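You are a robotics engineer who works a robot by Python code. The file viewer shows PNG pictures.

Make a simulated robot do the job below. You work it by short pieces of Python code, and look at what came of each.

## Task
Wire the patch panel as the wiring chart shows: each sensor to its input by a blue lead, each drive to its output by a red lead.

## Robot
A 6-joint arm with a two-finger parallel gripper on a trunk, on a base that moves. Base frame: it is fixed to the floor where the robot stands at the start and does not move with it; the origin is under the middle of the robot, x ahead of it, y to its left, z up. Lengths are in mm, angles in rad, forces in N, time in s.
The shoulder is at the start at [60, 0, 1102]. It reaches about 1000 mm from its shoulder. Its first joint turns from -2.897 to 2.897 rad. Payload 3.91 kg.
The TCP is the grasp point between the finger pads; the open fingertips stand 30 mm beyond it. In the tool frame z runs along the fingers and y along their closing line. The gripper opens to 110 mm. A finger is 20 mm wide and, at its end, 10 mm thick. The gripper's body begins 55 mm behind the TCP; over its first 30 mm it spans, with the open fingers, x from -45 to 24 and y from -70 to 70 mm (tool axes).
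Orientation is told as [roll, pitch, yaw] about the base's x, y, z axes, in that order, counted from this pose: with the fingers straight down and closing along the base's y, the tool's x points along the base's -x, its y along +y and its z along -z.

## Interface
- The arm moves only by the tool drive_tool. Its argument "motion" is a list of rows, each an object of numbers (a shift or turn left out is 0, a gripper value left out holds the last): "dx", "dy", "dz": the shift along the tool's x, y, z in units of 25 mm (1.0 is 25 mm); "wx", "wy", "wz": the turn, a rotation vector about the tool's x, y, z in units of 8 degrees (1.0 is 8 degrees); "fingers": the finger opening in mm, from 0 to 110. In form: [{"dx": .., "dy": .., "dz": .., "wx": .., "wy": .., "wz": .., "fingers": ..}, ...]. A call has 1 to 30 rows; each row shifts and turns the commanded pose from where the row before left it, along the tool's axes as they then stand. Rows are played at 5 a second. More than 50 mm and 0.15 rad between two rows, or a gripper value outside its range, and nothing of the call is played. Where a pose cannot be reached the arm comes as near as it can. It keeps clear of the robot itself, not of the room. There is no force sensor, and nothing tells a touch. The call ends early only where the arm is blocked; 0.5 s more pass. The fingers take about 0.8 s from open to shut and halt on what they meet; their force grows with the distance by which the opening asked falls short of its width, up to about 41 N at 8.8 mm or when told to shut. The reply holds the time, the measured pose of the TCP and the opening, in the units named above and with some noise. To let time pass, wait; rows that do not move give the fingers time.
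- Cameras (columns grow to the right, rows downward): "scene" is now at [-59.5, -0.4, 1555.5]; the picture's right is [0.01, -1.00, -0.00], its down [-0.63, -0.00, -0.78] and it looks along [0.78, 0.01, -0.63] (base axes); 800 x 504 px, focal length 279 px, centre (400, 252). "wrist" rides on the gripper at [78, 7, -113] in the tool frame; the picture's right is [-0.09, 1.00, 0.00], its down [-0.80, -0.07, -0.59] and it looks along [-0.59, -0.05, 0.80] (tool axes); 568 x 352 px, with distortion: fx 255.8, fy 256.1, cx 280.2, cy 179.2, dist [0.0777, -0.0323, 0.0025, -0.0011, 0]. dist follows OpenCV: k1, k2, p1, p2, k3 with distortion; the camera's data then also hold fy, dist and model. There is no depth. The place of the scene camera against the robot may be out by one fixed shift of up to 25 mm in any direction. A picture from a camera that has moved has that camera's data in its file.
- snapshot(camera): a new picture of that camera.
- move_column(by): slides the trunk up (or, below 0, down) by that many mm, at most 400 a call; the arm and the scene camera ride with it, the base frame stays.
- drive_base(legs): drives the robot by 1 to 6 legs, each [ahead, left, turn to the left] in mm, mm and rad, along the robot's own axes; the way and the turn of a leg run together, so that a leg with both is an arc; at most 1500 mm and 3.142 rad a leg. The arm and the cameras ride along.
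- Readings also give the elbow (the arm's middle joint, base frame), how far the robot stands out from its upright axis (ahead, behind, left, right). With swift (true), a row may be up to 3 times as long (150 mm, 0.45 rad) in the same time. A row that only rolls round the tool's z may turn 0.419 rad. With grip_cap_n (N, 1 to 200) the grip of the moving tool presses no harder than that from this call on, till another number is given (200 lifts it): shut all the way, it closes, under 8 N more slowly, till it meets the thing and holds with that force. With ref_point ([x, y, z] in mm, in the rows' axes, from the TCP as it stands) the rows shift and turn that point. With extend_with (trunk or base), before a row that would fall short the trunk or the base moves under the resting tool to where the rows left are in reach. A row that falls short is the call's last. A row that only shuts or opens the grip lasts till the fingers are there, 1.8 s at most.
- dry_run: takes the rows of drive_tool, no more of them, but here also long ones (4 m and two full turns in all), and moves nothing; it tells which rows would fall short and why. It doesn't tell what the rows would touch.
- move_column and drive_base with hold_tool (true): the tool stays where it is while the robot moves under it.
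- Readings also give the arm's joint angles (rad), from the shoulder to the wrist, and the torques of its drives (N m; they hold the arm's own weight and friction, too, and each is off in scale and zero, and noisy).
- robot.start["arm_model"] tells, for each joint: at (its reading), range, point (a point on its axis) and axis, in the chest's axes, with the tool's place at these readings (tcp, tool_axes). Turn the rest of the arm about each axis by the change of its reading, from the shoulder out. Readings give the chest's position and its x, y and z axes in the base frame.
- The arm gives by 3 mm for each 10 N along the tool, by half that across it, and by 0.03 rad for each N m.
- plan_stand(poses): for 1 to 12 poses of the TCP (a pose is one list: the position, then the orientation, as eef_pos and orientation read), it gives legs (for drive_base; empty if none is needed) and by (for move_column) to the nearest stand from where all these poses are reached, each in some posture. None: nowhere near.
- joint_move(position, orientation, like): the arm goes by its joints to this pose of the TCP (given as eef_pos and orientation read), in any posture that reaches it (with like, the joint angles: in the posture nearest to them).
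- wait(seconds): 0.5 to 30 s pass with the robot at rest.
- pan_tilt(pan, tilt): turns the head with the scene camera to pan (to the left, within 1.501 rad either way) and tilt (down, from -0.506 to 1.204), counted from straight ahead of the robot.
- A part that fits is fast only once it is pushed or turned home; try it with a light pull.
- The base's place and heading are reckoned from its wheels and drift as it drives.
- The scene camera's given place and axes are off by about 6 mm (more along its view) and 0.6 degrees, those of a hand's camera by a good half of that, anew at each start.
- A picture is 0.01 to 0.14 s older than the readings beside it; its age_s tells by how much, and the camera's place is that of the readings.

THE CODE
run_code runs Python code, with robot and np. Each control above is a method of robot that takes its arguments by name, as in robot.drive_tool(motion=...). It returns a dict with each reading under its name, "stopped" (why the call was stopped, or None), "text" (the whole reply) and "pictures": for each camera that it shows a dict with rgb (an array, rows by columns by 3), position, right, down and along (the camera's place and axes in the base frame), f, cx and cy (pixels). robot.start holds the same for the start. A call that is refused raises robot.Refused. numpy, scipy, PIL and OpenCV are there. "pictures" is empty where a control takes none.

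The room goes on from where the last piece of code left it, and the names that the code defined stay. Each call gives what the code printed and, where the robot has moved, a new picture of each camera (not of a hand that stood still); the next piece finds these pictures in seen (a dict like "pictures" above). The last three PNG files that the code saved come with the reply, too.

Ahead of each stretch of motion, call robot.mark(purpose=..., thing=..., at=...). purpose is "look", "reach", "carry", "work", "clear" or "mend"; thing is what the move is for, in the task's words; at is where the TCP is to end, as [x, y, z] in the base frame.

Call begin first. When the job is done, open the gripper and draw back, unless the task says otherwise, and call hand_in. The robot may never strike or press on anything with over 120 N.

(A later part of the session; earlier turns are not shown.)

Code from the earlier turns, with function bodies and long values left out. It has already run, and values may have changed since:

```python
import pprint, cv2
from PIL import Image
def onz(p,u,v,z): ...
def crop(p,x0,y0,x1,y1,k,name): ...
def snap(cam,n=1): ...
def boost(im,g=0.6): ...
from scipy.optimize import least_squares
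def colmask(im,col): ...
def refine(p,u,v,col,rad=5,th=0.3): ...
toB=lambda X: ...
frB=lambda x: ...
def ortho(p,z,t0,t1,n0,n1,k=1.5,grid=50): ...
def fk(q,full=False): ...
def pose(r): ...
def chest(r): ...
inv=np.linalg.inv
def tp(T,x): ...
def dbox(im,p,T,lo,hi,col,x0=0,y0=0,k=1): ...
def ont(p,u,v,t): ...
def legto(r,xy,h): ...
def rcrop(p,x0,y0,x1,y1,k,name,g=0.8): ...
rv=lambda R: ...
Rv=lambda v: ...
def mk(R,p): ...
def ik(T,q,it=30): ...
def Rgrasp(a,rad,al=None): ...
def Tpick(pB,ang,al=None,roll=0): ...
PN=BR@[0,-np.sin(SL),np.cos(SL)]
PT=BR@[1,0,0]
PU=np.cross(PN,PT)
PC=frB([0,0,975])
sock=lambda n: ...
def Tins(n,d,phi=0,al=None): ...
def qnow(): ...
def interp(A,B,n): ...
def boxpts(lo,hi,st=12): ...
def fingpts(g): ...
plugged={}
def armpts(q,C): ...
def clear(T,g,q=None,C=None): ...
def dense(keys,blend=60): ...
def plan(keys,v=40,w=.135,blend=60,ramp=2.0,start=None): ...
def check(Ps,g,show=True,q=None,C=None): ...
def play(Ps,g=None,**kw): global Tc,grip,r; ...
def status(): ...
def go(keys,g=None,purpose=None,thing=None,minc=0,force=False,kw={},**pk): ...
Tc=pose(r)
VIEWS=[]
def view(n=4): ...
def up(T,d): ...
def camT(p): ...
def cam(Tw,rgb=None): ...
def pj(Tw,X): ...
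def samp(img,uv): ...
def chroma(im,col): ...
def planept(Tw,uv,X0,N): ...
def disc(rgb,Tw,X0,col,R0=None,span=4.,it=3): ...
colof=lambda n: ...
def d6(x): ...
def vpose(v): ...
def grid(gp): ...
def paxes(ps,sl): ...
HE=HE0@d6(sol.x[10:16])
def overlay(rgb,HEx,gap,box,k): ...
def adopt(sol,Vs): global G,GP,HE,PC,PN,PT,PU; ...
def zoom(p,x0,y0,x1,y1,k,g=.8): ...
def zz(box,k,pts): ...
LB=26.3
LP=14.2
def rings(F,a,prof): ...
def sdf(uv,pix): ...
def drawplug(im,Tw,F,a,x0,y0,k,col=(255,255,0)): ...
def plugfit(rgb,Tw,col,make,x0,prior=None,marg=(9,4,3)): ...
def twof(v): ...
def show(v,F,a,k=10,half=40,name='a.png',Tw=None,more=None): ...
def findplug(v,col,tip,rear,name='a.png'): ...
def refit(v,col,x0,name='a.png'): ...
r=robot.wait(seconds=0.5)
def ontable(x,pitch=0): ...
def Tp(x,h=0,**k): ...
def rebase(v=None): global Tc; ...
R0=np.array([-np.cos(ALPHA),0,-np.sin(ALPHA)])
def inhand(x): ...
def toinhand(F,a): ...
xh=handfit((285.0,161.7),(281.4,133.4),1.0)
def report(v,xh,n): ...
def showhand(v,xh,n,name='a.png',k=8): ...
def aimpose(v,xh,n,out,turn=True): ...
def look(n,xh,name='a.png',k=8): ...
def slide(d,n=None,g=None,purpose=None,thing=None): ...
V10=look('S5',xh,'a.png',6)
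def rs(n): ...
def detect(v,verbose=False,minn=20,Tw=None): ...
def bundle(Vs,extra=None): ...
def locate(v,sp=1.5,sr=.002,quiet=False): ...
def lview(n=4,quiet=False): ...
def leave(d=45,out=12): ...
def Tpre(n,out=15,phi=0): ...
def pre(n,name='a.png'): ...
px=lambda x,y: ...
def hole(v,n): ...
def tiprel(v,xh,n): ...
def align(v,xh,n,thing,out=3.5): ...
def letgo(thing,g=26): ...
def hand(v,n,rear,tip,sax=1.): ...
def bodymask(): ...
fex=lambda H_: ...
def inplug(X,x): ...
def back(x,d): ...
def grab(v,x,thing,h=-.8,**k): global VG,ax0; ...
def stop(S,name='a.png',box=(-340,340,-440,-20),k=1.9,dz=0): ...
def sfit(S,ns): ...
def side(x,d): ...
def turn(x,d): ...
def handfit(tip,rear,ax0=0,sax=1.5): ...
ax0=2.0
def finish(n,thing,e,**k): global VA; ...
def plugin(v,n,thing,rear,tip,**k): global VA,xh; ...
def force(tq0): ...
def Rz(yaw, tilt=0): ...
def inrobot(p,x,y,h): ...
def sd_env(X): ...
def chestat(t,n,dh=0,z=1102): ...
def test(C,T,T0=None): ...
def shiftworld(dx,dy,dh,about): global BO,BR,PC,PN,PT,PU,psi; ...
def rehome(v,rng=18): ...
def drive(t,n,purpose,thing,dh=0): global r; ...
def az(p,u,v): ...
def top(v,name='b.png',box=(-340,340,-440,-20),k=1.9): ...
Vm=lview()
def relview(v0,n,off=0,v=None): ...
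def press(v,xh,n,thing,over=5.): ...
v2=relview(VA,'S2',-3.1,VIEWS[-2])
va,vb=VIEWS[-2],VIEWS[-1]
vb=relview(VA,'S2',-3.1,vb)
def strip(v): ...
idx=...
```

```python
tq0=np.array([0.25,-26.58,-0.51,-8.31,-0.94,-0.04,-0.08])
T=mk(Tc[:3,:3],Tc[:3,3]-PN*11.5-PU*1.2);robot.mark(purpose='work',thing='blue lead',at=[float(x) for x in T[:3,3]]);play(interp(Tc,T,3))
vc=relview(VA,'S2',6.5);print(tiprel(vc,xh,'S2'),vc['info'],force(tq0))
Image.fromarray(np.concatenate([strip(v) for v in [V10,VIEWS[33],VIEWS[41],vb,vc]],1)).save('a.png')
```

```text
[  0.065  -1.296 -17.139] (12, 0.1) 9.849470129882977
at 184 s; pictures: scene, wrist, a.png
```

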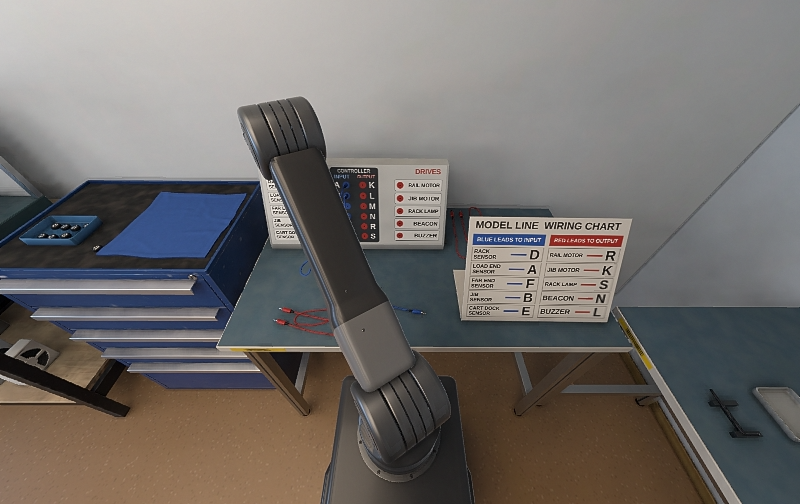

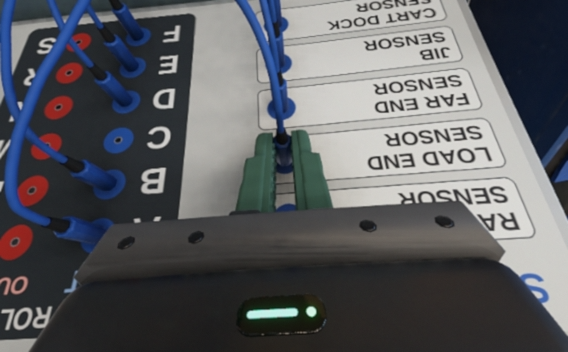

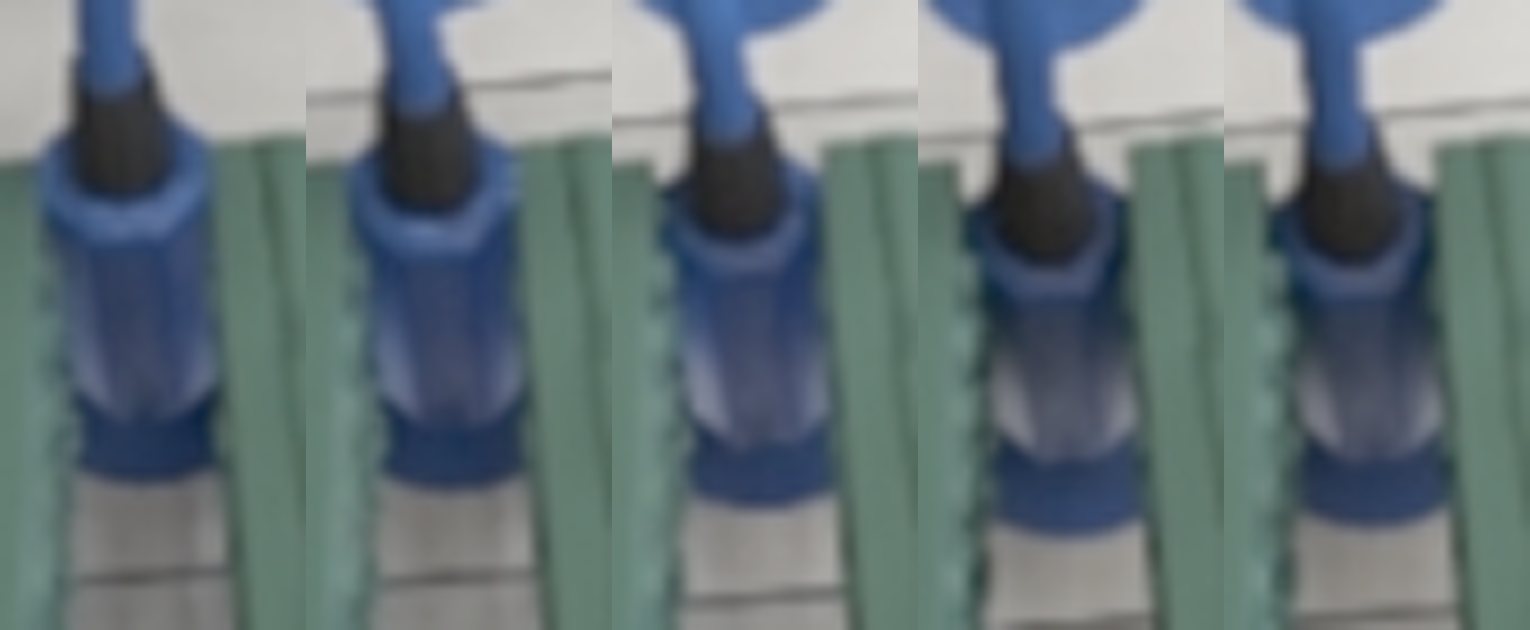

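```python
slide(-3,purpose='work',thing='blue lead')
vd=relview(VA,'S2',8.5);print(tiprel(vd,xh,'S2'),vd['info'],force(tq0))
Image.fromarray(np.concatenate([strip(v) for v in [vc,vd]],1)).save('a.png')
def strip2(v): return cv2.resize(np.clip(boost(v['rgb'],.5).astype(float)*1.7-70,0,255).astype(np.uint8)[115:185,268:302],None,fx=9,fy=9,interpolation=cv2.INTER_CUBIC)
Image.fromarray(np.concatenate([strip2(VIEWS[i]) for i in (19,25,51,57,66)],1)).save('b.png')
```

```text
t 184.0 tcpB [-145.9   -1.2 1056.4] err [-0.5 -6.5  2.4] rot [ 0.003  0.01  -0.002] gap 9.9 tq [4.76, -24.02, -0.71, -11.75, -2.24, -3.1, -0.15] trunk [-517.0, 23.0]
[  0.1    -1.233 -17.468] (12, 0.08) 17.850074395135376
at 184 s; pictures: scene, wrist, a.png, b.png
```

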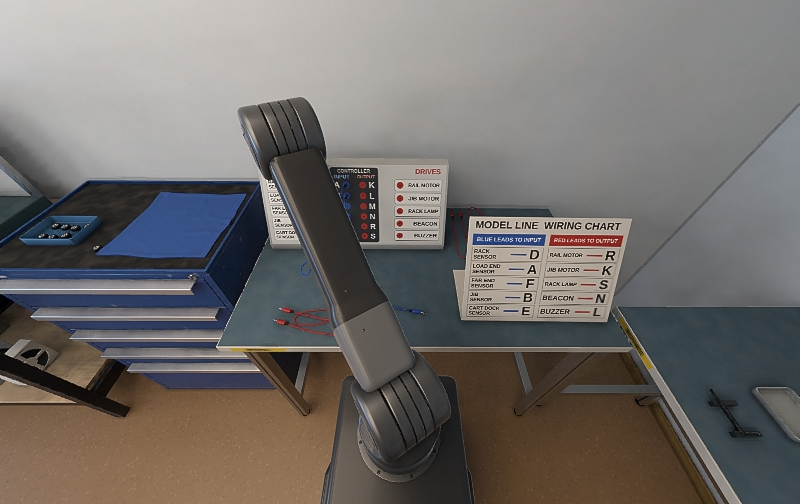

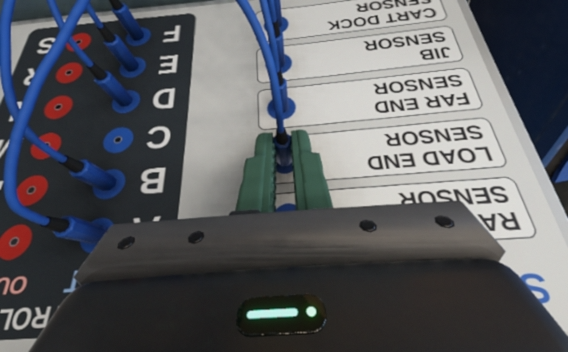

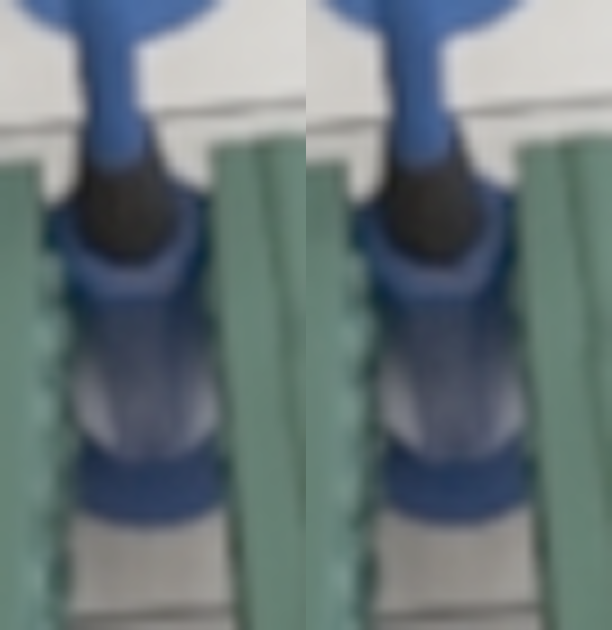

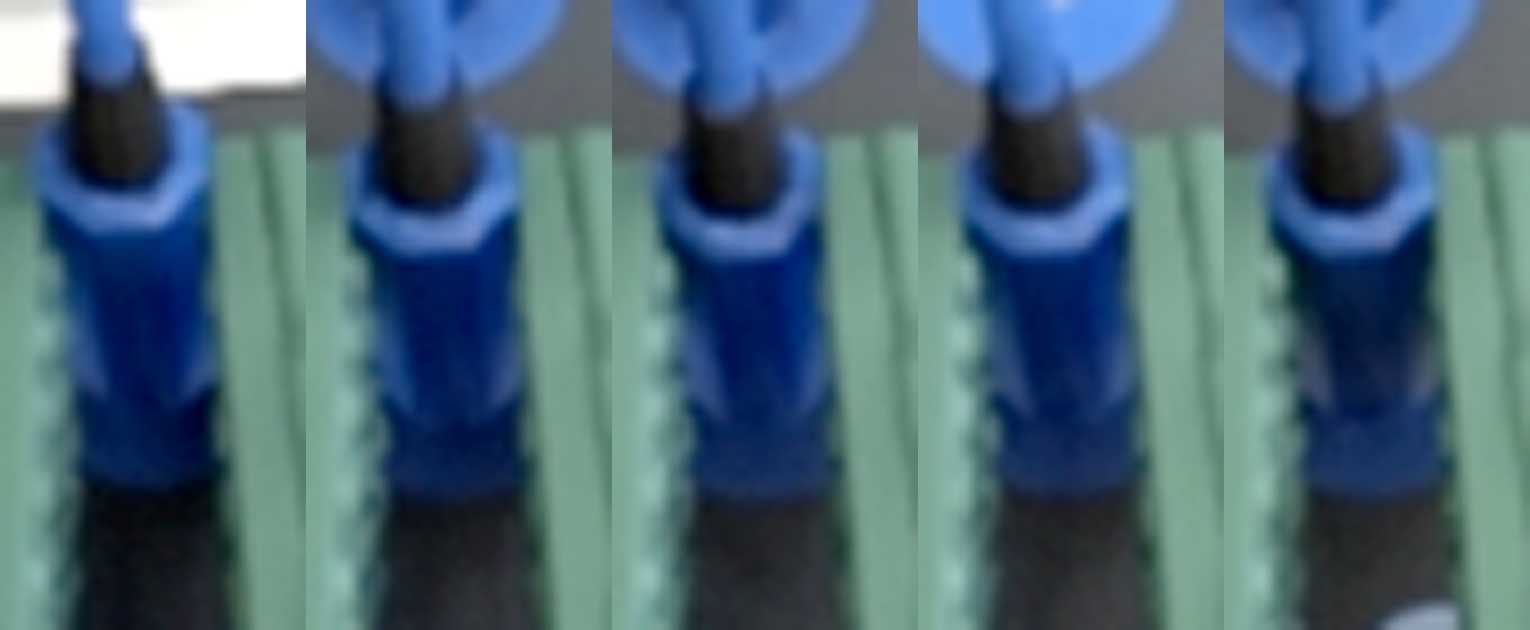

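```python
slide(9.2,purpose='work',thing='blue lead')
ve=relview(VA,'S2',-.5);print(tiprel(ve,xh,'S2'),ve['info'],force(tq0));plugged['S2']=1
def seat(v,ns,name,k=7,half=26):
    ims=[];Tw=twof(v)
    for n in ns:
        u,w=pj(Tw,sock(n)+PN*18)[0];x0=int(np.clip(u-half,0,568-2*half));y0=int(np.clip(w-half,0,352-2*half))
        im=zoom(v,x0,y0,x0+2*half,y0+2*half,k,.55);raw=im.copy();drawplug(im,Tw,sock(n),-PN,x0,y0,k);cv2.putText(im,n,(5,20),0,.7,(255,255,255),2);ims.append(np.concatenate([raw,im],0))
    Image.fromarray(np.concatenate(ims,1)).save(name)
seat(ve,['B','D','E','F'],'a.png')
vv=lview(quiet=True) if False else None
```

```text
t 185.3 tcpB [-145.8   -2.  1056. ] err [-0.5  1.1 -1.9] rot [-0.    -0.008 -0.001] gap 9.9 tq [-1.66, -26.93, -0.76, -7.29, -0.25, 1.14, -0.1] trunk [-517.0, 23.0]
[  0.048  -1.155 -17.413] (12, 0.1) -7.230014646371614
at 185 s; pictures: scene, wrist, a.png
```

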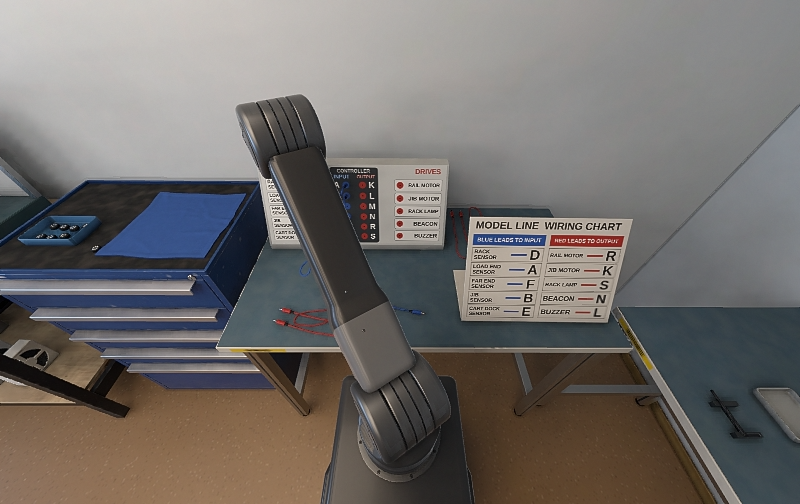

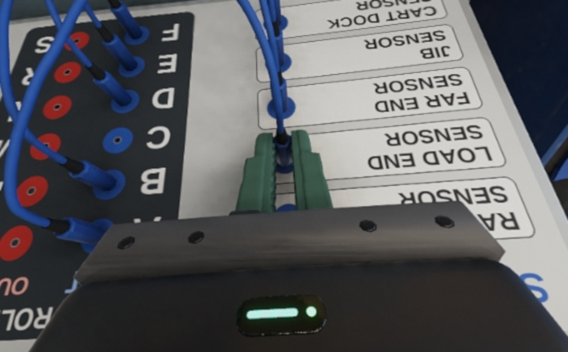

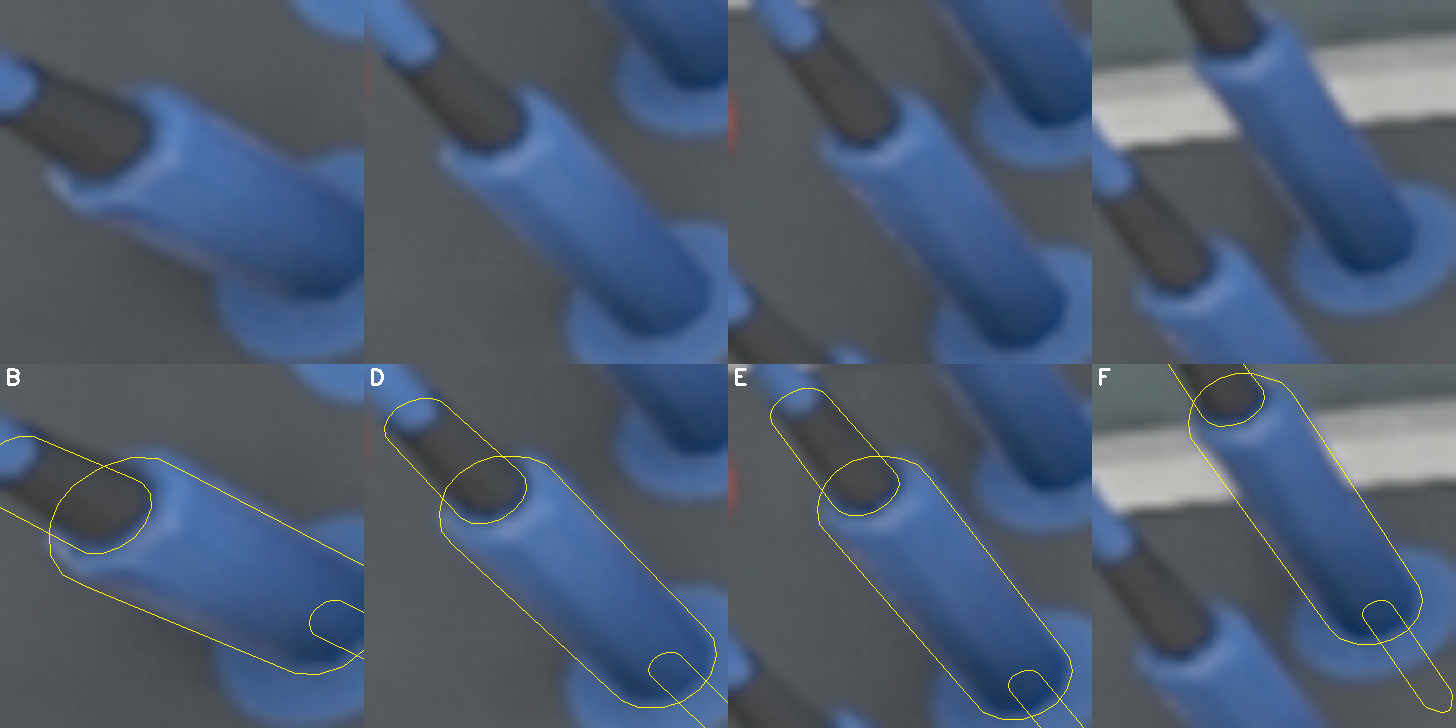

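```python
def depth(v,xh,n):
    e=tiprel(v,xh,n);R=(twof(v)@inv(HE))[:3,:3];rad=(R@R0)@np.c_[PT,PU];rad/=np.linalg.norm(rad)
    return e[2]-(e[:2]@rad)/.43
def press(v,xh,n,thing,over=6.5):
    rebase(v);tq0=np.array(r['joint torques']);A=aimpose(v,xh,n,1.,False);B=aimpose(v,xh,n,-LP-over,False)
    Ps=([A] if tiprel(v,xh,n)[2]>1.6 else [])+interp(A,B,5)+[B];robot.mark(purpose='work',thing=thing,at=[float(x) for x in B[:3,3]]);play(Ps)
    off=over
    for i in range(3):
        Fp=force(tq0);v2=relview(v,n,off);e=tiprel(v2,xh,n);dp=depth(v2,xh,n);print('pressed',e.round(2),'depth %.1f'%dp,v2.get('info'),'N %.1f'%Fp)
        showhand(v2,xh,n,'b.png',5)
        if e[2]>-9 or 'info' not in v2: print('NOT IN or unseen');return False
        if dp<-13.5 and Fp>12: break
        if Fp>24 or i==2: print('NOT SURE');return False
        play([mk(Tc[:3,:3],Tc[:3,3]-PN*3)]*2);off+=1.5
    d=float(np.clip(.3*Fp+3.8,6,11));T=mk(Tc[:3,:3],Tc[:3,3]+PN*d);play(interp(Tc,T,2))
    v3=relview(v,n,-2.5);e3=tiprel(v3,xh,n);print('pulled %.1f'%d,e3.round(2),'depth %.1f'%depth(v3,xh,n),'N %.1f'%force(tq0),v3.get('info'))
    ok=e3[2]-e[2]<1.3;print('HOLDS' if ok else 'LOOSE');return ok
xm=findplug(Vm,'b',(170,126),(187,104),None)
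letgo('blue lead',25)
go([leave(),mk(Rz(.9,.1),frB([20,-230,1150])),up(Tp(xm,50),70),Tp(xm,50)],purpose='reach',thing='blue lead',minc=-1,blend=80)
V=lview();xn=refit(V,'b',xm)
```

```text
plug [ 206.876 -311.301   -0.206] from [ 204.28  -308.583   -0.155] rms 0.092
rows 20 ikerr 0.0 limit margin 0.23 (j5) min|j5| 0.70 dq 0.16 qend [-0.33  0.72  2.14 -0.73  0.7   2.77] {'fing-panel': 16.6, 'fing-plugs': 6.0}
t 191.7 tcpB [ 194.1 -308.8  929.1] err [ 1.5 -0.5 -2. ] rot [-0.003 -0.001 -0.003] gap 25.0 tq [-0.05, -15.36, -0.73, -1.41, -0.14, 0.68, -0.14] trunk [-517.0, 23.0]
no sockets
plug [ 204.621 -311.785   -0.21 ] from [ 206.876 -311.301   -0.206] rms 0.177
at 192 s; pictures: scene, wrist, a.png
```

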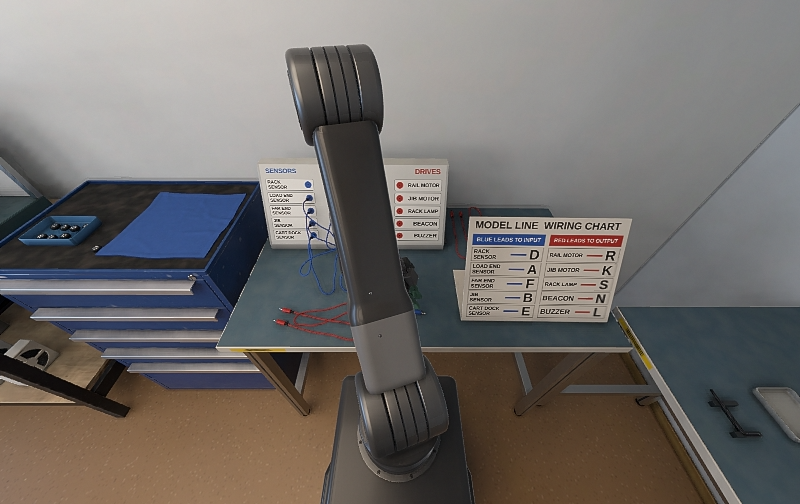

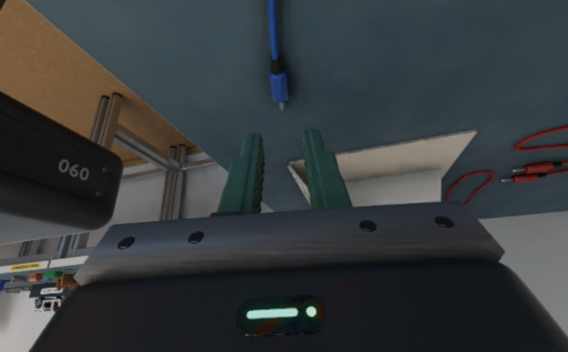

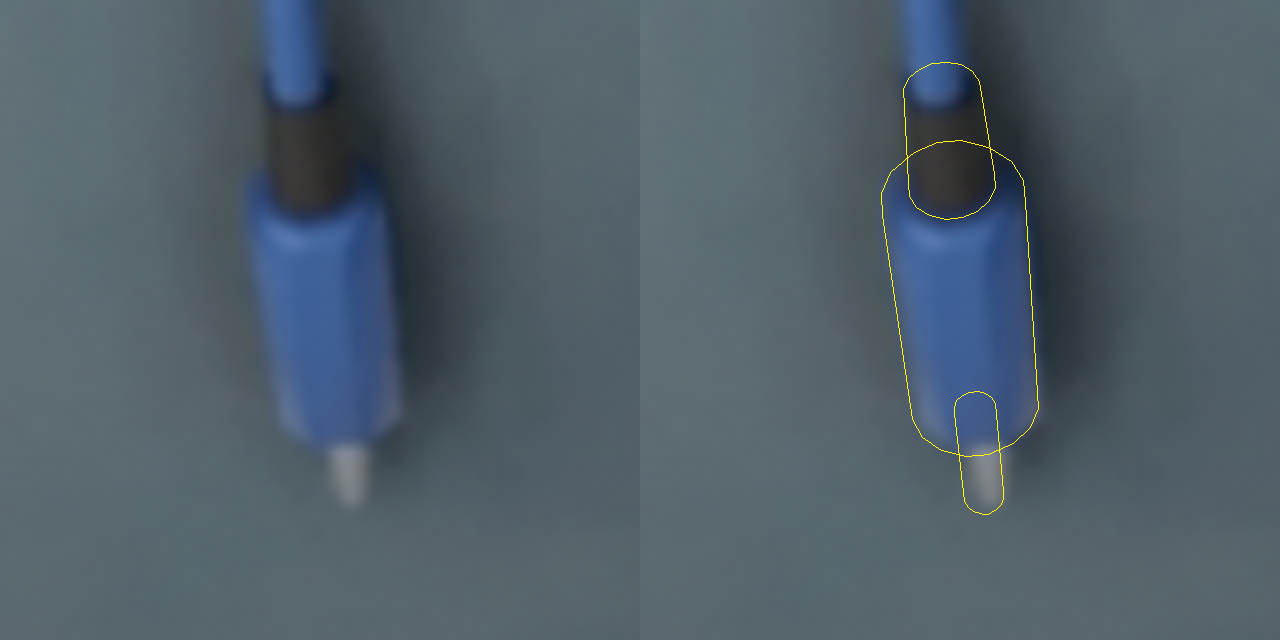

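```python
grab(V,xn,'blue lead')
go([(up(Tc,100),60),mk(Rz(.9,.2),frB([30,-280,1110])),Tpre('S1',120),Tpre('S1')],purpose='carry',thing='blue lead',v=30,w=.13,blend=80,minc=-2)
V=pre('S1')
```

```text
rows 5 ikerr 0.0 limit margin 0.03 (j5) min|j5| 0.59 dq 0.05 qend [-0.31  0.88  2.15 -0.9   0.59  2.97] {'fing-table': -0.7}
t 193.0 tcpB [ 189.2 -306.7  880.3] err [-1.3  2.1 -0. ] rot [0.001 0.005 0.001] gap 24.9 tq [-0.39, -17.19, -0.6, 0.63, 0.05, 0.41, -0.12] trunk [-517.0, 23.0]
t 193.7 tcpB [ 189.3 -306.7  880.3] err [-1.1  2.1 -0. ] rot [0.001 0.005 0.001] gap 9.8 tq [-0.34, -16.16, -0.65, -0.17, 0.13, 0.37, -0.17] trunk [-517.0, 23.0]
no sockets
from table [ 1.755 -0.291 -2.178  0.004  0.002]
rows 25 ikerr 0.0 limit margin 0.05 (j5) min|j5| 0.59 dq 0.14 qend [-0.56  0.92  0.76 -0.05  1.38  0.56] {'fing-table': 9.9}
t 199.8 tcpB [-146.6   -9.5 1109.5] err [-1.8 -2.4 -0.5] rot [ 0.004 -0.001  0.001] gap 9.8 tq [0.19, -26.78, -0.65, -8.94, -0.88, 0.07, -0.1] trunk [-517.0, 23.0]
locate {'S1': 21, 'S3': 35, 'S4': 27, 'A': 37, 'B': 37, 'C': 48, 'D': 36, 'E': 27, 'F': 25, 'K': 48, 'L': 32, 'M': 24, 'N': 21, 'D5': 25} shift [ 1.89 -0.05 -0.2 ] [-0.001  0.     0.   ] res 0.27
at 200 s; pictures: scene, wrist, a.png
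```

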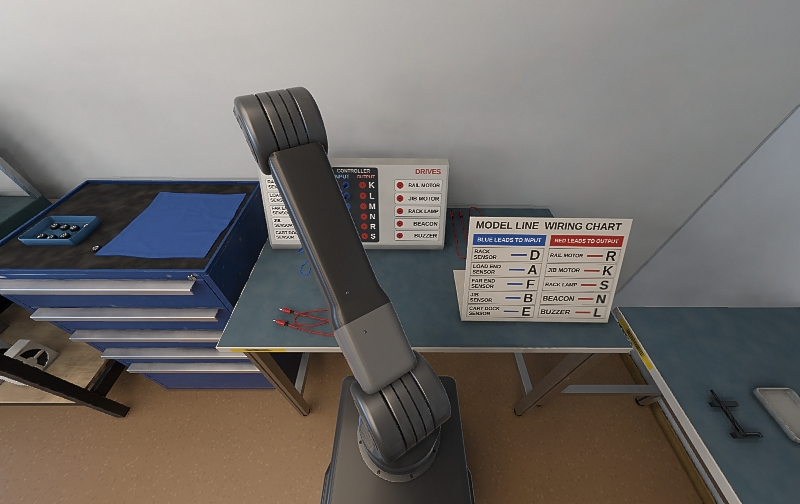

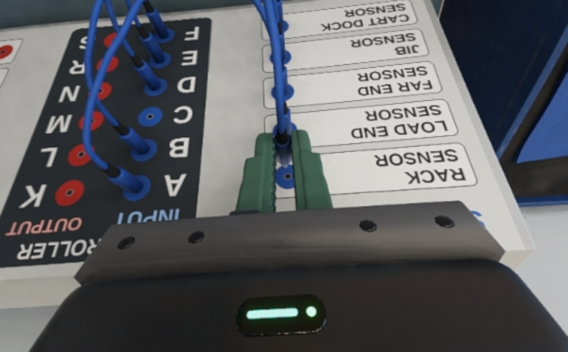

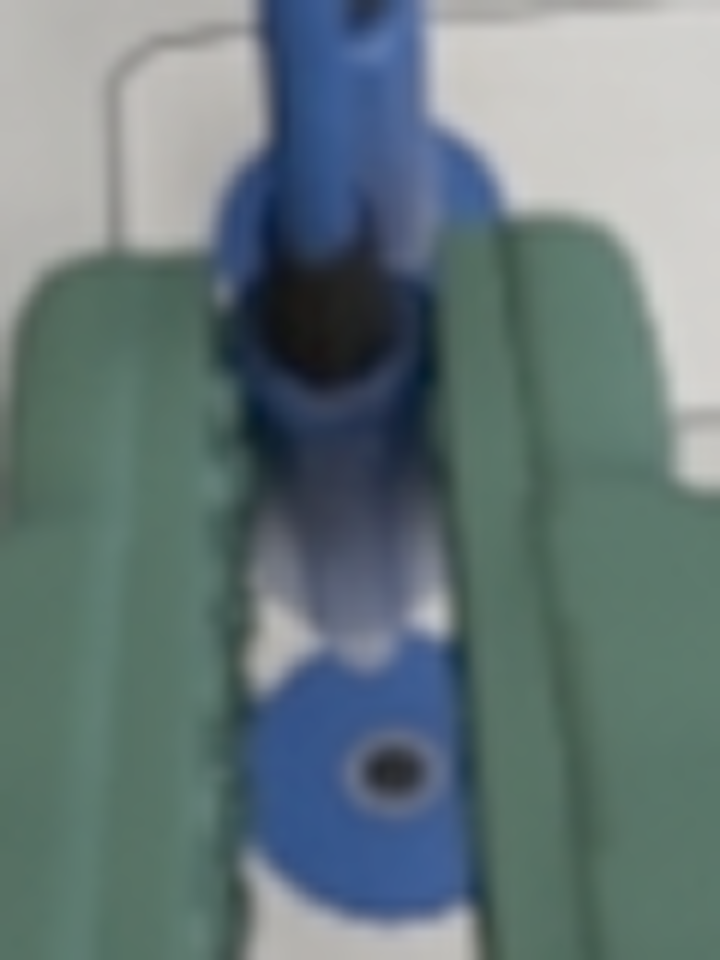

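```python
def handfit(tip,rear,ax0=0,sax=1.2):
    def f(x):
        F,a=inhand(x);uv=pj(HE,np.array([F+a*(LP-2),F-a*LB]))
        return np.r_[(uv-[tip,rear]).ravel()/.3,(x[0]-ax0)/sax,(x[1]-np.tan(x[3])*(x[0]+3.5)+.1)/.6,x[2]/2,x[3]/.1,x[4]/.05]
    so=least_squares(f,np.zeros(5),x_scale='jac');print('in hand',so.x,so.fun[:6].round(1));return so.x
def hand(v,n,rear,tip,sax=1.2):
    a=np.array(px(*rear))-[0,3.1];b=np.array(px(*tip))-[0,2.05];xh=handfit(b,a,ax0,sax)
    uv,ct=hole(v,n);print('hole',uv,'model',pj(twof(v),sock(n))[0],'contrast %.0f'%ct)
    if ct>25: v['obs'][n]=uv;v['cnt'][n]=48;locate(v,quiet=True)
    report(v,xh,n);return xh
def plugin(v,n,thing,rear,tip,sax=1.2,**k):
    global xh,VA
    xh=hand(v,n,rear,tip,sax);VA,e=align(v,xh,n,thing,4.);return finish(n,thing,e,**k)
def finish(n,thing,e,**k):
    global VA
    for i in range(3):
        if np.hypot(*e[:2])<1.15: break
        VA,e=align(VA,xh,n,thing,out=min(2.,max(e[2],1.5)))
    else: print('off axis');return False
    ok=press(VA,xh,n,thing,**k)
    if ok: plugged[n]=1
    return ok
ok=plugin(V,'S1','blue lead',(327,390),(370,674),sax=.5)
```

```text
in hand [ 2.409  1.254 -0.499 -0.06   0.002] [-0.  -0.2 -0.1 -0.9  1.3  2.8]
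hole [287.288 175.802] model [287.67  176.033] contrast 54
tip rel. socket (t,u,out) [ 0.62 -1.22 14.54] axis [-0.001 -0.059 -0.998]
rows 3 ikerr 0.0 limit margin 0.63 (j4) min|j5| 1.30 dq 0.04 qend [-0.57  0.91  0.81 -0.08  1.3   0.58] {}
t 200.9 tcpB [-145.9   -3.2 1104.6] err [-0.7 -1.4  0.1] rot [ 0.    -0.004 -0.003] gap 9.8 tq [-0.01, -26.64, -0.73, -8.97, -0.96, -0.02, -0.07] trunk [-517.0, 23.0]
aligned [0.1  0.38 4.52] (11, 0.14)
pressed [ -0.3    0.87 -12.94] depth -15.0 (12, 0.11) N 17.2
pulled 9.0 [ -0.23   0.99 -12.87] depth -15.2 N 1.1 (12, 0.15)
HOLDS
at 203 s; pictures: scene, wrist, a.png, b.png
```

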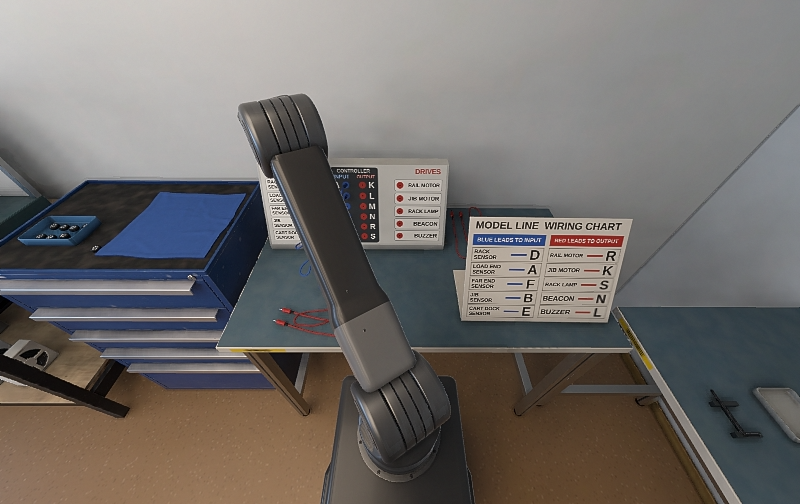

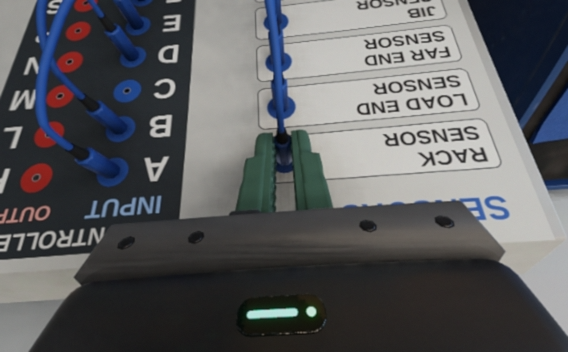

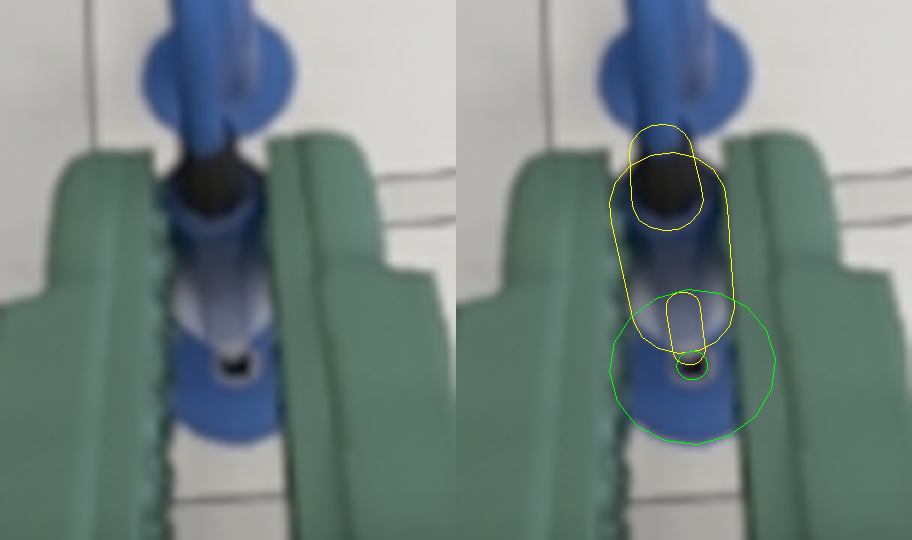

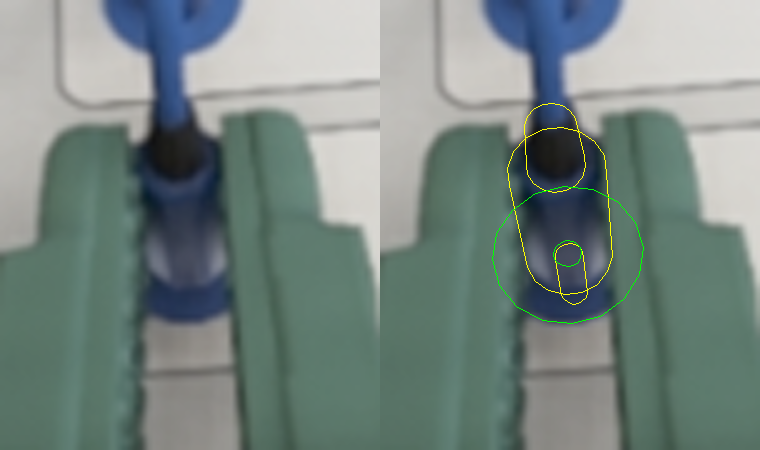

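```python
tq0=np.array([-0.01,-26.64,-0.73,-8.97,-0.96,-0.02,-0.07])
slide(2.,purpose='work',thing='blue lead')
ve=relview(VA,'S1',-3);print(tiprel(ve,xh,'S1'),ve['info'],force(tq0))
def press(v,xh,n,thing,over=6.5):
    rebase(v);tq0=np.array(r['joint torques']);A=aimpose(v,xh,n,1.,False);B=aimpose(v,xh,n,-LP-over,False)
    Ps=([A] if tiprel(v,xh,n)[2]>1.6 else [])+interp(A,B,5)+[B];robot.mark(purpose='work',thing=thing,at=[float(x) for x in B[:3,3]]);play(Ps)
    off=over
    for i in range(3):
        Fp=force(tq0);v2=relview(v,n,off);e=tiprel(v2,xh,n);dp=depth(v2,xh,n);print('pressed',e.round(2),'depth %.1f'%dp,v2.get('info'),'N %.1f'%Fp)
        showhand(v2,xh,n,'b.png',5)
        if e[2]>-9 or 'info' not in v2: print('NOT IN or unseen');return False
        if dp<-13.5 and Fp>12: break
        if Fp>24 or i==2: print('NOT SURE');return False
        play([mk(Tc[:3,:3],Tc[:3,3]-PN*3)]*2);off+=1.5
    F_,a_=inhand(xh);cmd=(tp(Tc,F_+a_*LP)[0]-sock(n))@PN
    d=float(np.clip(((e[2]-cmd+2.7)+(.3*Fp+4.2))/2,6,12));play(interp(Tc,mk(Tc[:3,:3],Tc[:3,3]+PN*d),2))
    if force(tq0)>-1.5: play([mk(Tc[:3,:3],Tc[:3,3]+PN*1.6)]);d+=1.6
    v3=relview(v,n,-2.5);e3=tiprel(v3,xh,n);print('pulled %.1f'%d,e3.round(2),'depth %.1f'%depth(v3,xh,n),'N %.1f'%force(tq0),v3.get('info'))
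    ok=e3[2]-e[2]<1.3;print('HOLDS' if ok else 'LOOSE');return ok
for st in [(230,-655),(280,-655)]:
    print(st);C=chestat(*st)
    for k_,x in [('R3',[404,150,1.57+d]) for d in(.35,.55,.75)]+[('R4b',[493,-35,-1.52+d]) for d in(0,.2)]+[('R5',[698,-57,.12+d]) for d in(-.25,-.45,-.6)]: print('  ',k_,round(x[2],2),*test(C,Tp(x,0)))
    for k_,x in [('R1',[78,-238,.5]),('R2',[-175,-312,2.95])]: print('  ',k_,*test(C,Tp(x,0),Tins('M',120)))
    for n,ph in (('K',.35),('L',.35),('N',.35),('R',.35),('S',.35),('D1',0),('D2',1.2),('D4',1.05),('D5',1.0)): print('  ',n,*test(C,Tins(n,14.5,ph),Tins('M',120)))
vv=VIEWS[52];print(toB(vv['T'][:3,3]))
Image.fromarray(zoom(vv,130,60,480,170,4,.7)).save('a.png')
```

```text
t 203.6 tcpB [-147.1   13.3 1097.8] err [-2.   2.5 -0.9] rot [-0.    -0.003  0.001] gap 9.8 tq [-1.42, -30.37, -0.77, -9.4, -0.83, 0.75, -0.1] trunk [-517.0, 23.0]
[ -0.255   0.958 -12.849] (12, 0.12) -4.373420872870007
(230, -655)
   R3 1.92 [ 0.24  1.22  0.84  0.45  0.69 -0.88] 0.0 {'fing-wall': 32, 'body-panel': 28, 'body-wall': 27, 'arm-panel': 12}
   R3 2.12 [ 0.27  1.25  0.75  0.52  0.83 -1.11] 0.0 {'fing-wall': 29, 'body-panel': 35, 'body-wall': 14, 'arm-panel': 30}
   R3 2.32 [ 0.29  1.3   0.65  0.54  0.99 -1.29] 0.0 {'fing-wall': 26, 'body-panel': 44, 'body-wall': 3, 'arm-wall': 41}
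   R4b -1.52 [ 0.27  1.36  0.63 -0.16  1.65  2.84] 0.0 {'arm-panel': 34, 'arm-chart': 39, 'arm-wall': 38}
   R4b -1.32 [ 0.25  1.33  0.71 -0.24  1.57  2.7 ] 0.0 {'arm-panel': 15, 'arm-chart': 43}
   R5 -0.13 [ 0.49  1.22  1.06 -0.71  0.8   1.7 ] 0.0 {'body-chart': 32, 'arm-chart': -7}
   R5 -0.33 [ 0.48  1.26  0.95 -0.65  0.96  1.81] 0.0 {'body-chart': 35, 'arm-chart': 5}
   R5 -0.48 [ 0.48  1.3   0.86 -0.6   1.08  1.89] 0.0 {'body-chart': 40, 'arm-chart': 8}
   R1 [-0.8   0.9   2.01 -0.95  0.63  2.75] 0.0 {}
   R2 [-0.89  0.85  1.73  1.21  0.25 -1.63] 0.0 {}
   K [-0.31  0.79  1.02  0.28  1.15  0.38] 0.0 {'fing-panel': 5, 'fing-plugs': 26, 'body-panel': 18}
   L [-0.32  0.79  1.11  0.29  1.05  0.36] 0.0 {'fing-panel': 5, 'fing-plugs': 26, 'body-panel': 18}
   N [-0.34  0.82  1.26  0.33  0.88  0.31] 0.0 {'fing-panel': 5, 'fing-plugs': 26, 'body-panel': 18, 'body-plugs': 14}
   R [-0.34  0.85  1.32  0.35  0.8   0.28] 0.0 {'fing-panel': 5, 'fing-plugs': 26, 'body-panel': 18, 'body-plugs': 14}
   S [-0.35  0.88  1.38  0.38  0.71  0.24] 0.0 {'fing-panel': 5, 'fing-plugs': 26, 'body-panel': 18, 'body-plugs': 23}
   D1 [-0.23  0.78  1.06 -0.02  1.22  0.23] 0.0 {'fing-panel': 5, 'body-panel': 35}
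   D2 [ 0.17  0.84  1.27  1.2   1.16 -0.17] 0.0 {'fing-panel': 5, 'body-panel': 18}
   D4 [ 0.15  0.91  1.36  1.14  1.04 -0.34] 0.0 {'fing-panel': 5, 'body-panel': 18, 'body-chart': 25, 'arm-chart': 16}
   D5 [ 0.14  0.95  1.41  1.14  0.99 -0.44] 0.0 {'fing-panel': 5, 'body-panel': 18, 'body-chart': 7, 'arm-panel': 43, 'arm-chart': -2}
(280, -655)
   R3 1.92 [ 0.16  1.2   0.9   0.43  0.62 -0.81] 0.0 {'fing-wall': 32, 'body-panel': 28, 'body-wall': 27, 'arm-panel': 12}
   R3 2.12 [ 0.2   1.22  0.82  0.51  0.76 -1.06] 0.0 {'fing-wall': 29, 'body-panel': 35, 'body-wall': 14, 'arm-panel': 32}
   R3 2.32 [ 0.22  1.26  0.73  0.55  0.91 -1.26] 0.0 {'fing-wall': 26, 'body-panel': 44, 'body-wall': 3, 'arm-wall': 43}
   R4b -1.52 [ 0.21  1.32  0.72 -0.13  1.61  2.91] 0.0 {'arm-panel': 38, 'arm-wall': 42}
   R4b -1.32 [ 0.18  1.3   0.79 -0.21  1.54  2.77] 0.0 {'arm-panel': 17}
   R5 -0.13 [ 0.42  1.17  1.18 -0.75  0.78  1.82] 0.0 {'body-chart': 32, 'arm-chart': -4}
   R5 -0.33 [ 0.41  1.21  1.07 -0.67  0.93  1.92] 0.0 {'body-chart': 35, 'arm-chart': 8}
   R5 -0.48 [ 0.41  1.24  0.98 -0.61  1.05  1.99] 0.0 {'body-chart': 40, 'arm-chart': 18}
   R1 [-0.9   0.93  1.89 -0.78  0.71  2.67] 0.0 {}
   R2 [-1.    0.89  1.63  0.98  0.23 -1.3 ] 0.0 {}
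   K [-0.39  0.82  0.97  0.26  1.14  0.46] 0.0 {'fing-panel': 5, 'fing-plugs': 26, 'body-panel': 18}
   L [-0.4   0.82  1.06  0.27  1.05  0.45] 0.0 {'fing-panel': 5, 'fing-plugs': 26, 'body-panel': 18}
   N [-0.42  0.85  1.22  0.3   0.88  0.4 ] 0.0 {'fing-panel': 5, 'fing-plugs': 26, 'body-panel': 18, 'body-plugs': 14}
   R [-0.43  0.87  1.28  0.32  0.79  0.38] 0.0 {'fing-panel': 5, 'fing-plugs': 26, 'body-panel': 18, 'body-plugs': 14}
   S [-0.44  0.9   1.33  0.35  0.71  0.35] 0.0 {'fing-panel': 5, 'fing-plugs': 26, 'body-panel': 18, 'body-plugs': 23}
   D1 [-0.31  0.8   1.03 -0.03  1.23  0.31] 0.0 {'fing-panel': 5, 'body-panel': 35}
   D2 [ 0.08  0.83  1.29  1.23  1.08 -0.16] 0.0 {'fing-panel': 5, 'body-panel': 18}
   D4 [ 0.06  0.9   1.39  1.19  0.97 -0.32] 0.0 {'fing-panel': 5, 'body-panel': 18, 'body-chart': 25, 'arm-chart': 16}
   D5 [ 0.05  0.94  1.43  1.2   0.92 -0.42] 0.0 {'fing-panel': 5, 'body-panel': 18, 'body-chart': 7, 'arm-panel': 44, 'arm-chart': -2}
[ -72.725 -282.098  930.9  ]
at 204 s; pictures: scene, wrist, a.png
```

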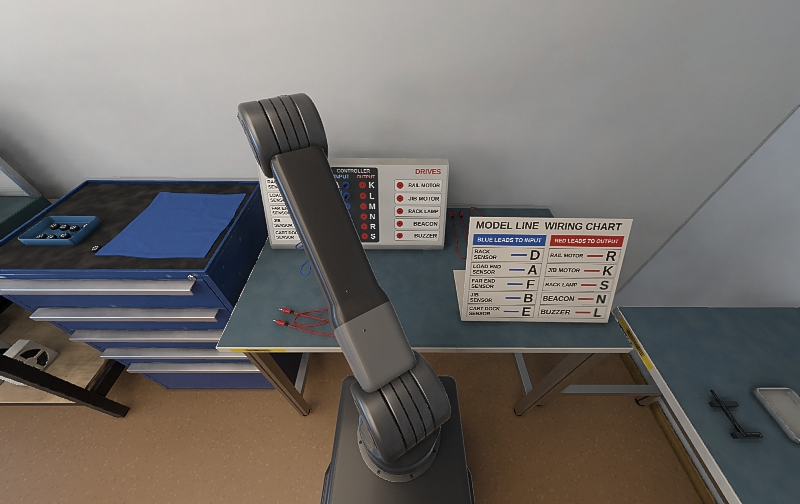

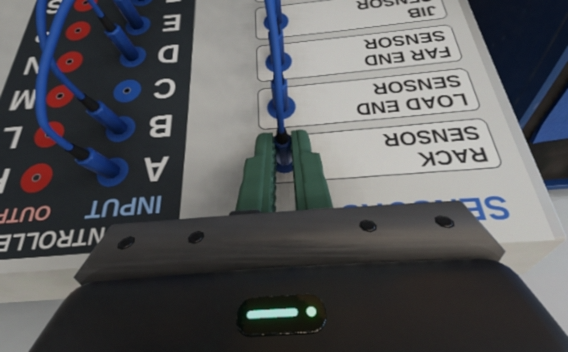

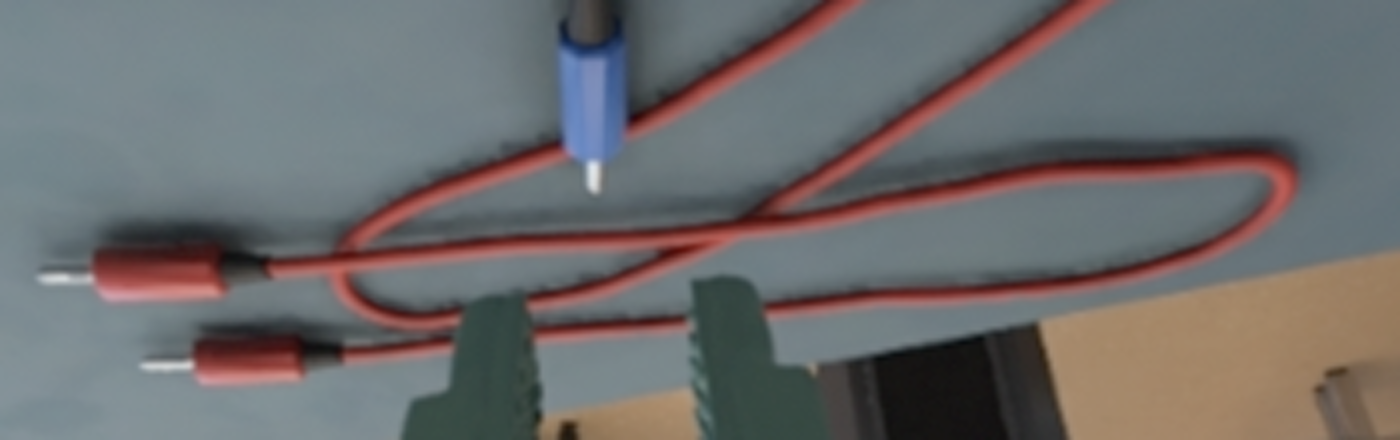

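```python
xm=np.array([-174,-312,2.95])
letgo('blue lead',25)
go([leave(),mk(Rz(2.1,.1),frB([-150,-260,1160])),up(Tp(xm,50),60),Tp(xm,50)],purpose='reach',thing='red lead',minc=-1,blend=80)
V=lview();xn=refit(V,'r',xm)
```

```text
rows 17 ikerr 0.0 limit margin 0.65 (j4) min|j5| 0.36 dq 0.44 qend [-0.73  0.7   1.83  1.05  0.36 -1.61] {'fing-panel': 20.5, 'fing-plugs': 7.6}
t 208.4 tcpB [-159.6 -315.5  930.5] err [ 0.1 -0.7 -0.6] rot [ 0.004 -0.001  0.003] gap 24.8 tq [-0.16, -16.9, -0.8, -3.95, -0.04, 0.26, -0.1] trunk [-517.0, 23.0]
no sockets
plug [-174.452 -311.914    2.886] from [-174.   -312.      2.95] rms 0.205
at 208 s; pictures: scene, wrist, a.png
```

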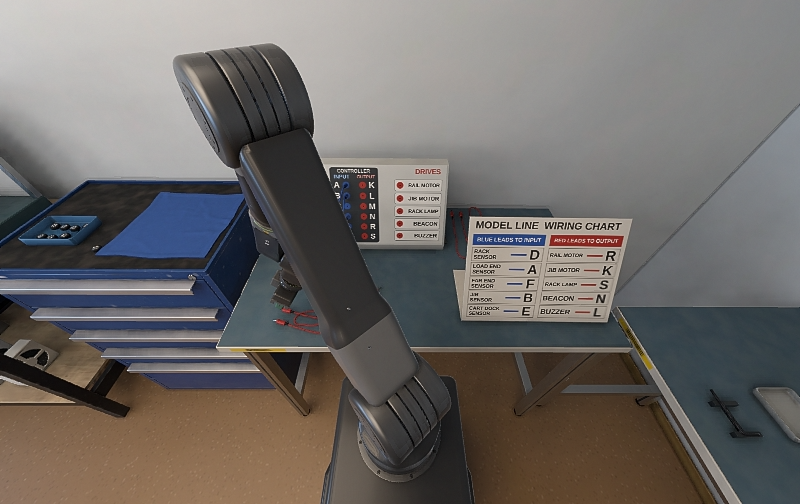

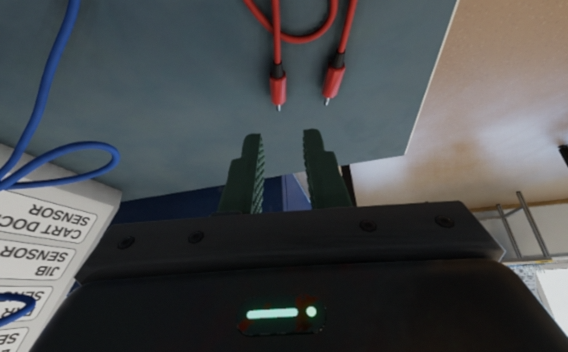

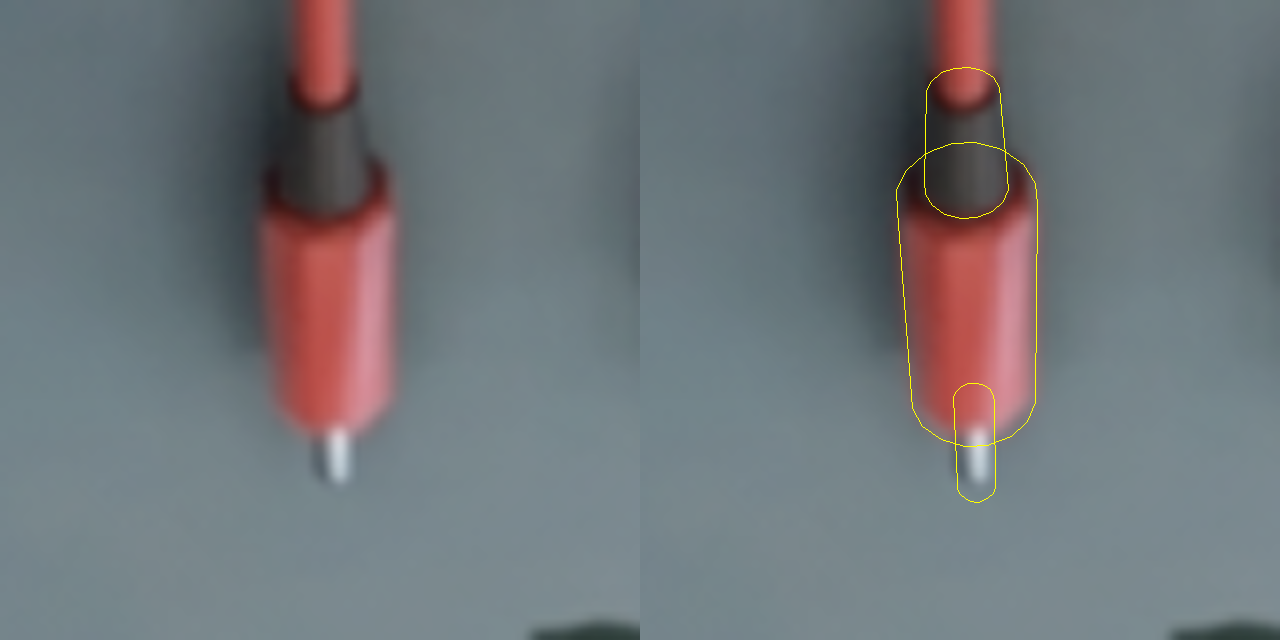

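```python
grab(V,back(xn,.5),'red lead')
go([(up(Tc,120),70),mk(Rz(2.2,.25),frB([30,-320,1110])),mk(Rz(1.7,.15),frB([165,-200,1030])),Tpre('D5',50),Tpre('D5')],purpose='carry',thing='red lead',v=30,w=.11,blend=70,minc=-2)
V=pre('D5')
```

```text
rows 5 ikerr 0.0 limit margin 0.82 (j2) min|j5| 0.30 dq 0.10 qend [-0.69  0.83  1.81  1.38  0.3  -1.93] {'fing-table': -0.7}
t 209.6 tcpB [-159.7 -315.2  880.2] err [ 0.2  0.5 -0.1] rot [-0.     0.006 -0.006] gap 24.8 tq [0.8, -18.38, -0.82, -2.65, 0.18, 0.4, -0.12] trunk [-517.0, 23.0]
t 210.4 tcpB [-159.4 -314.9  880. ] err [ 0.6  0.8 -0.3] rot [ 0.001 -0.    -0.002] gap 9.7 tq [0.21, -17.17, -0.69, -1.82, 0.02, 0.56, -0.09] trunk [-517.0, 23.0]
no sockets
from table [ 0.735  0.671  0.987 -0.001 -0.003]
rows 24 ikerr 0.0 limit margin 0.63 (j2) min|j5| 0.30 dq 0.22 qend [-0.12  0.83  1.45 -0.01  0.77  0.12] {'fing-table': 8.8}
t 216.3 tcpB [154.9 -77.8 951.5] err [-0.7 -0.2 -1.6] rot [-0.003  0.    -0.004] gap 9.7 tq [0.07, -22.06, -0.74, -5.8, -0.67, 0.01, -0.1] trunk [-517.0, 23.0]
locate {'E': 29, 'F': 37, 'R': 30, 'S': 48} shift [ 2.15  0.02 -0.01] [-0.  0.  0.] res 0.08
at 216 s; pictures: scene, wrist, a.png
```

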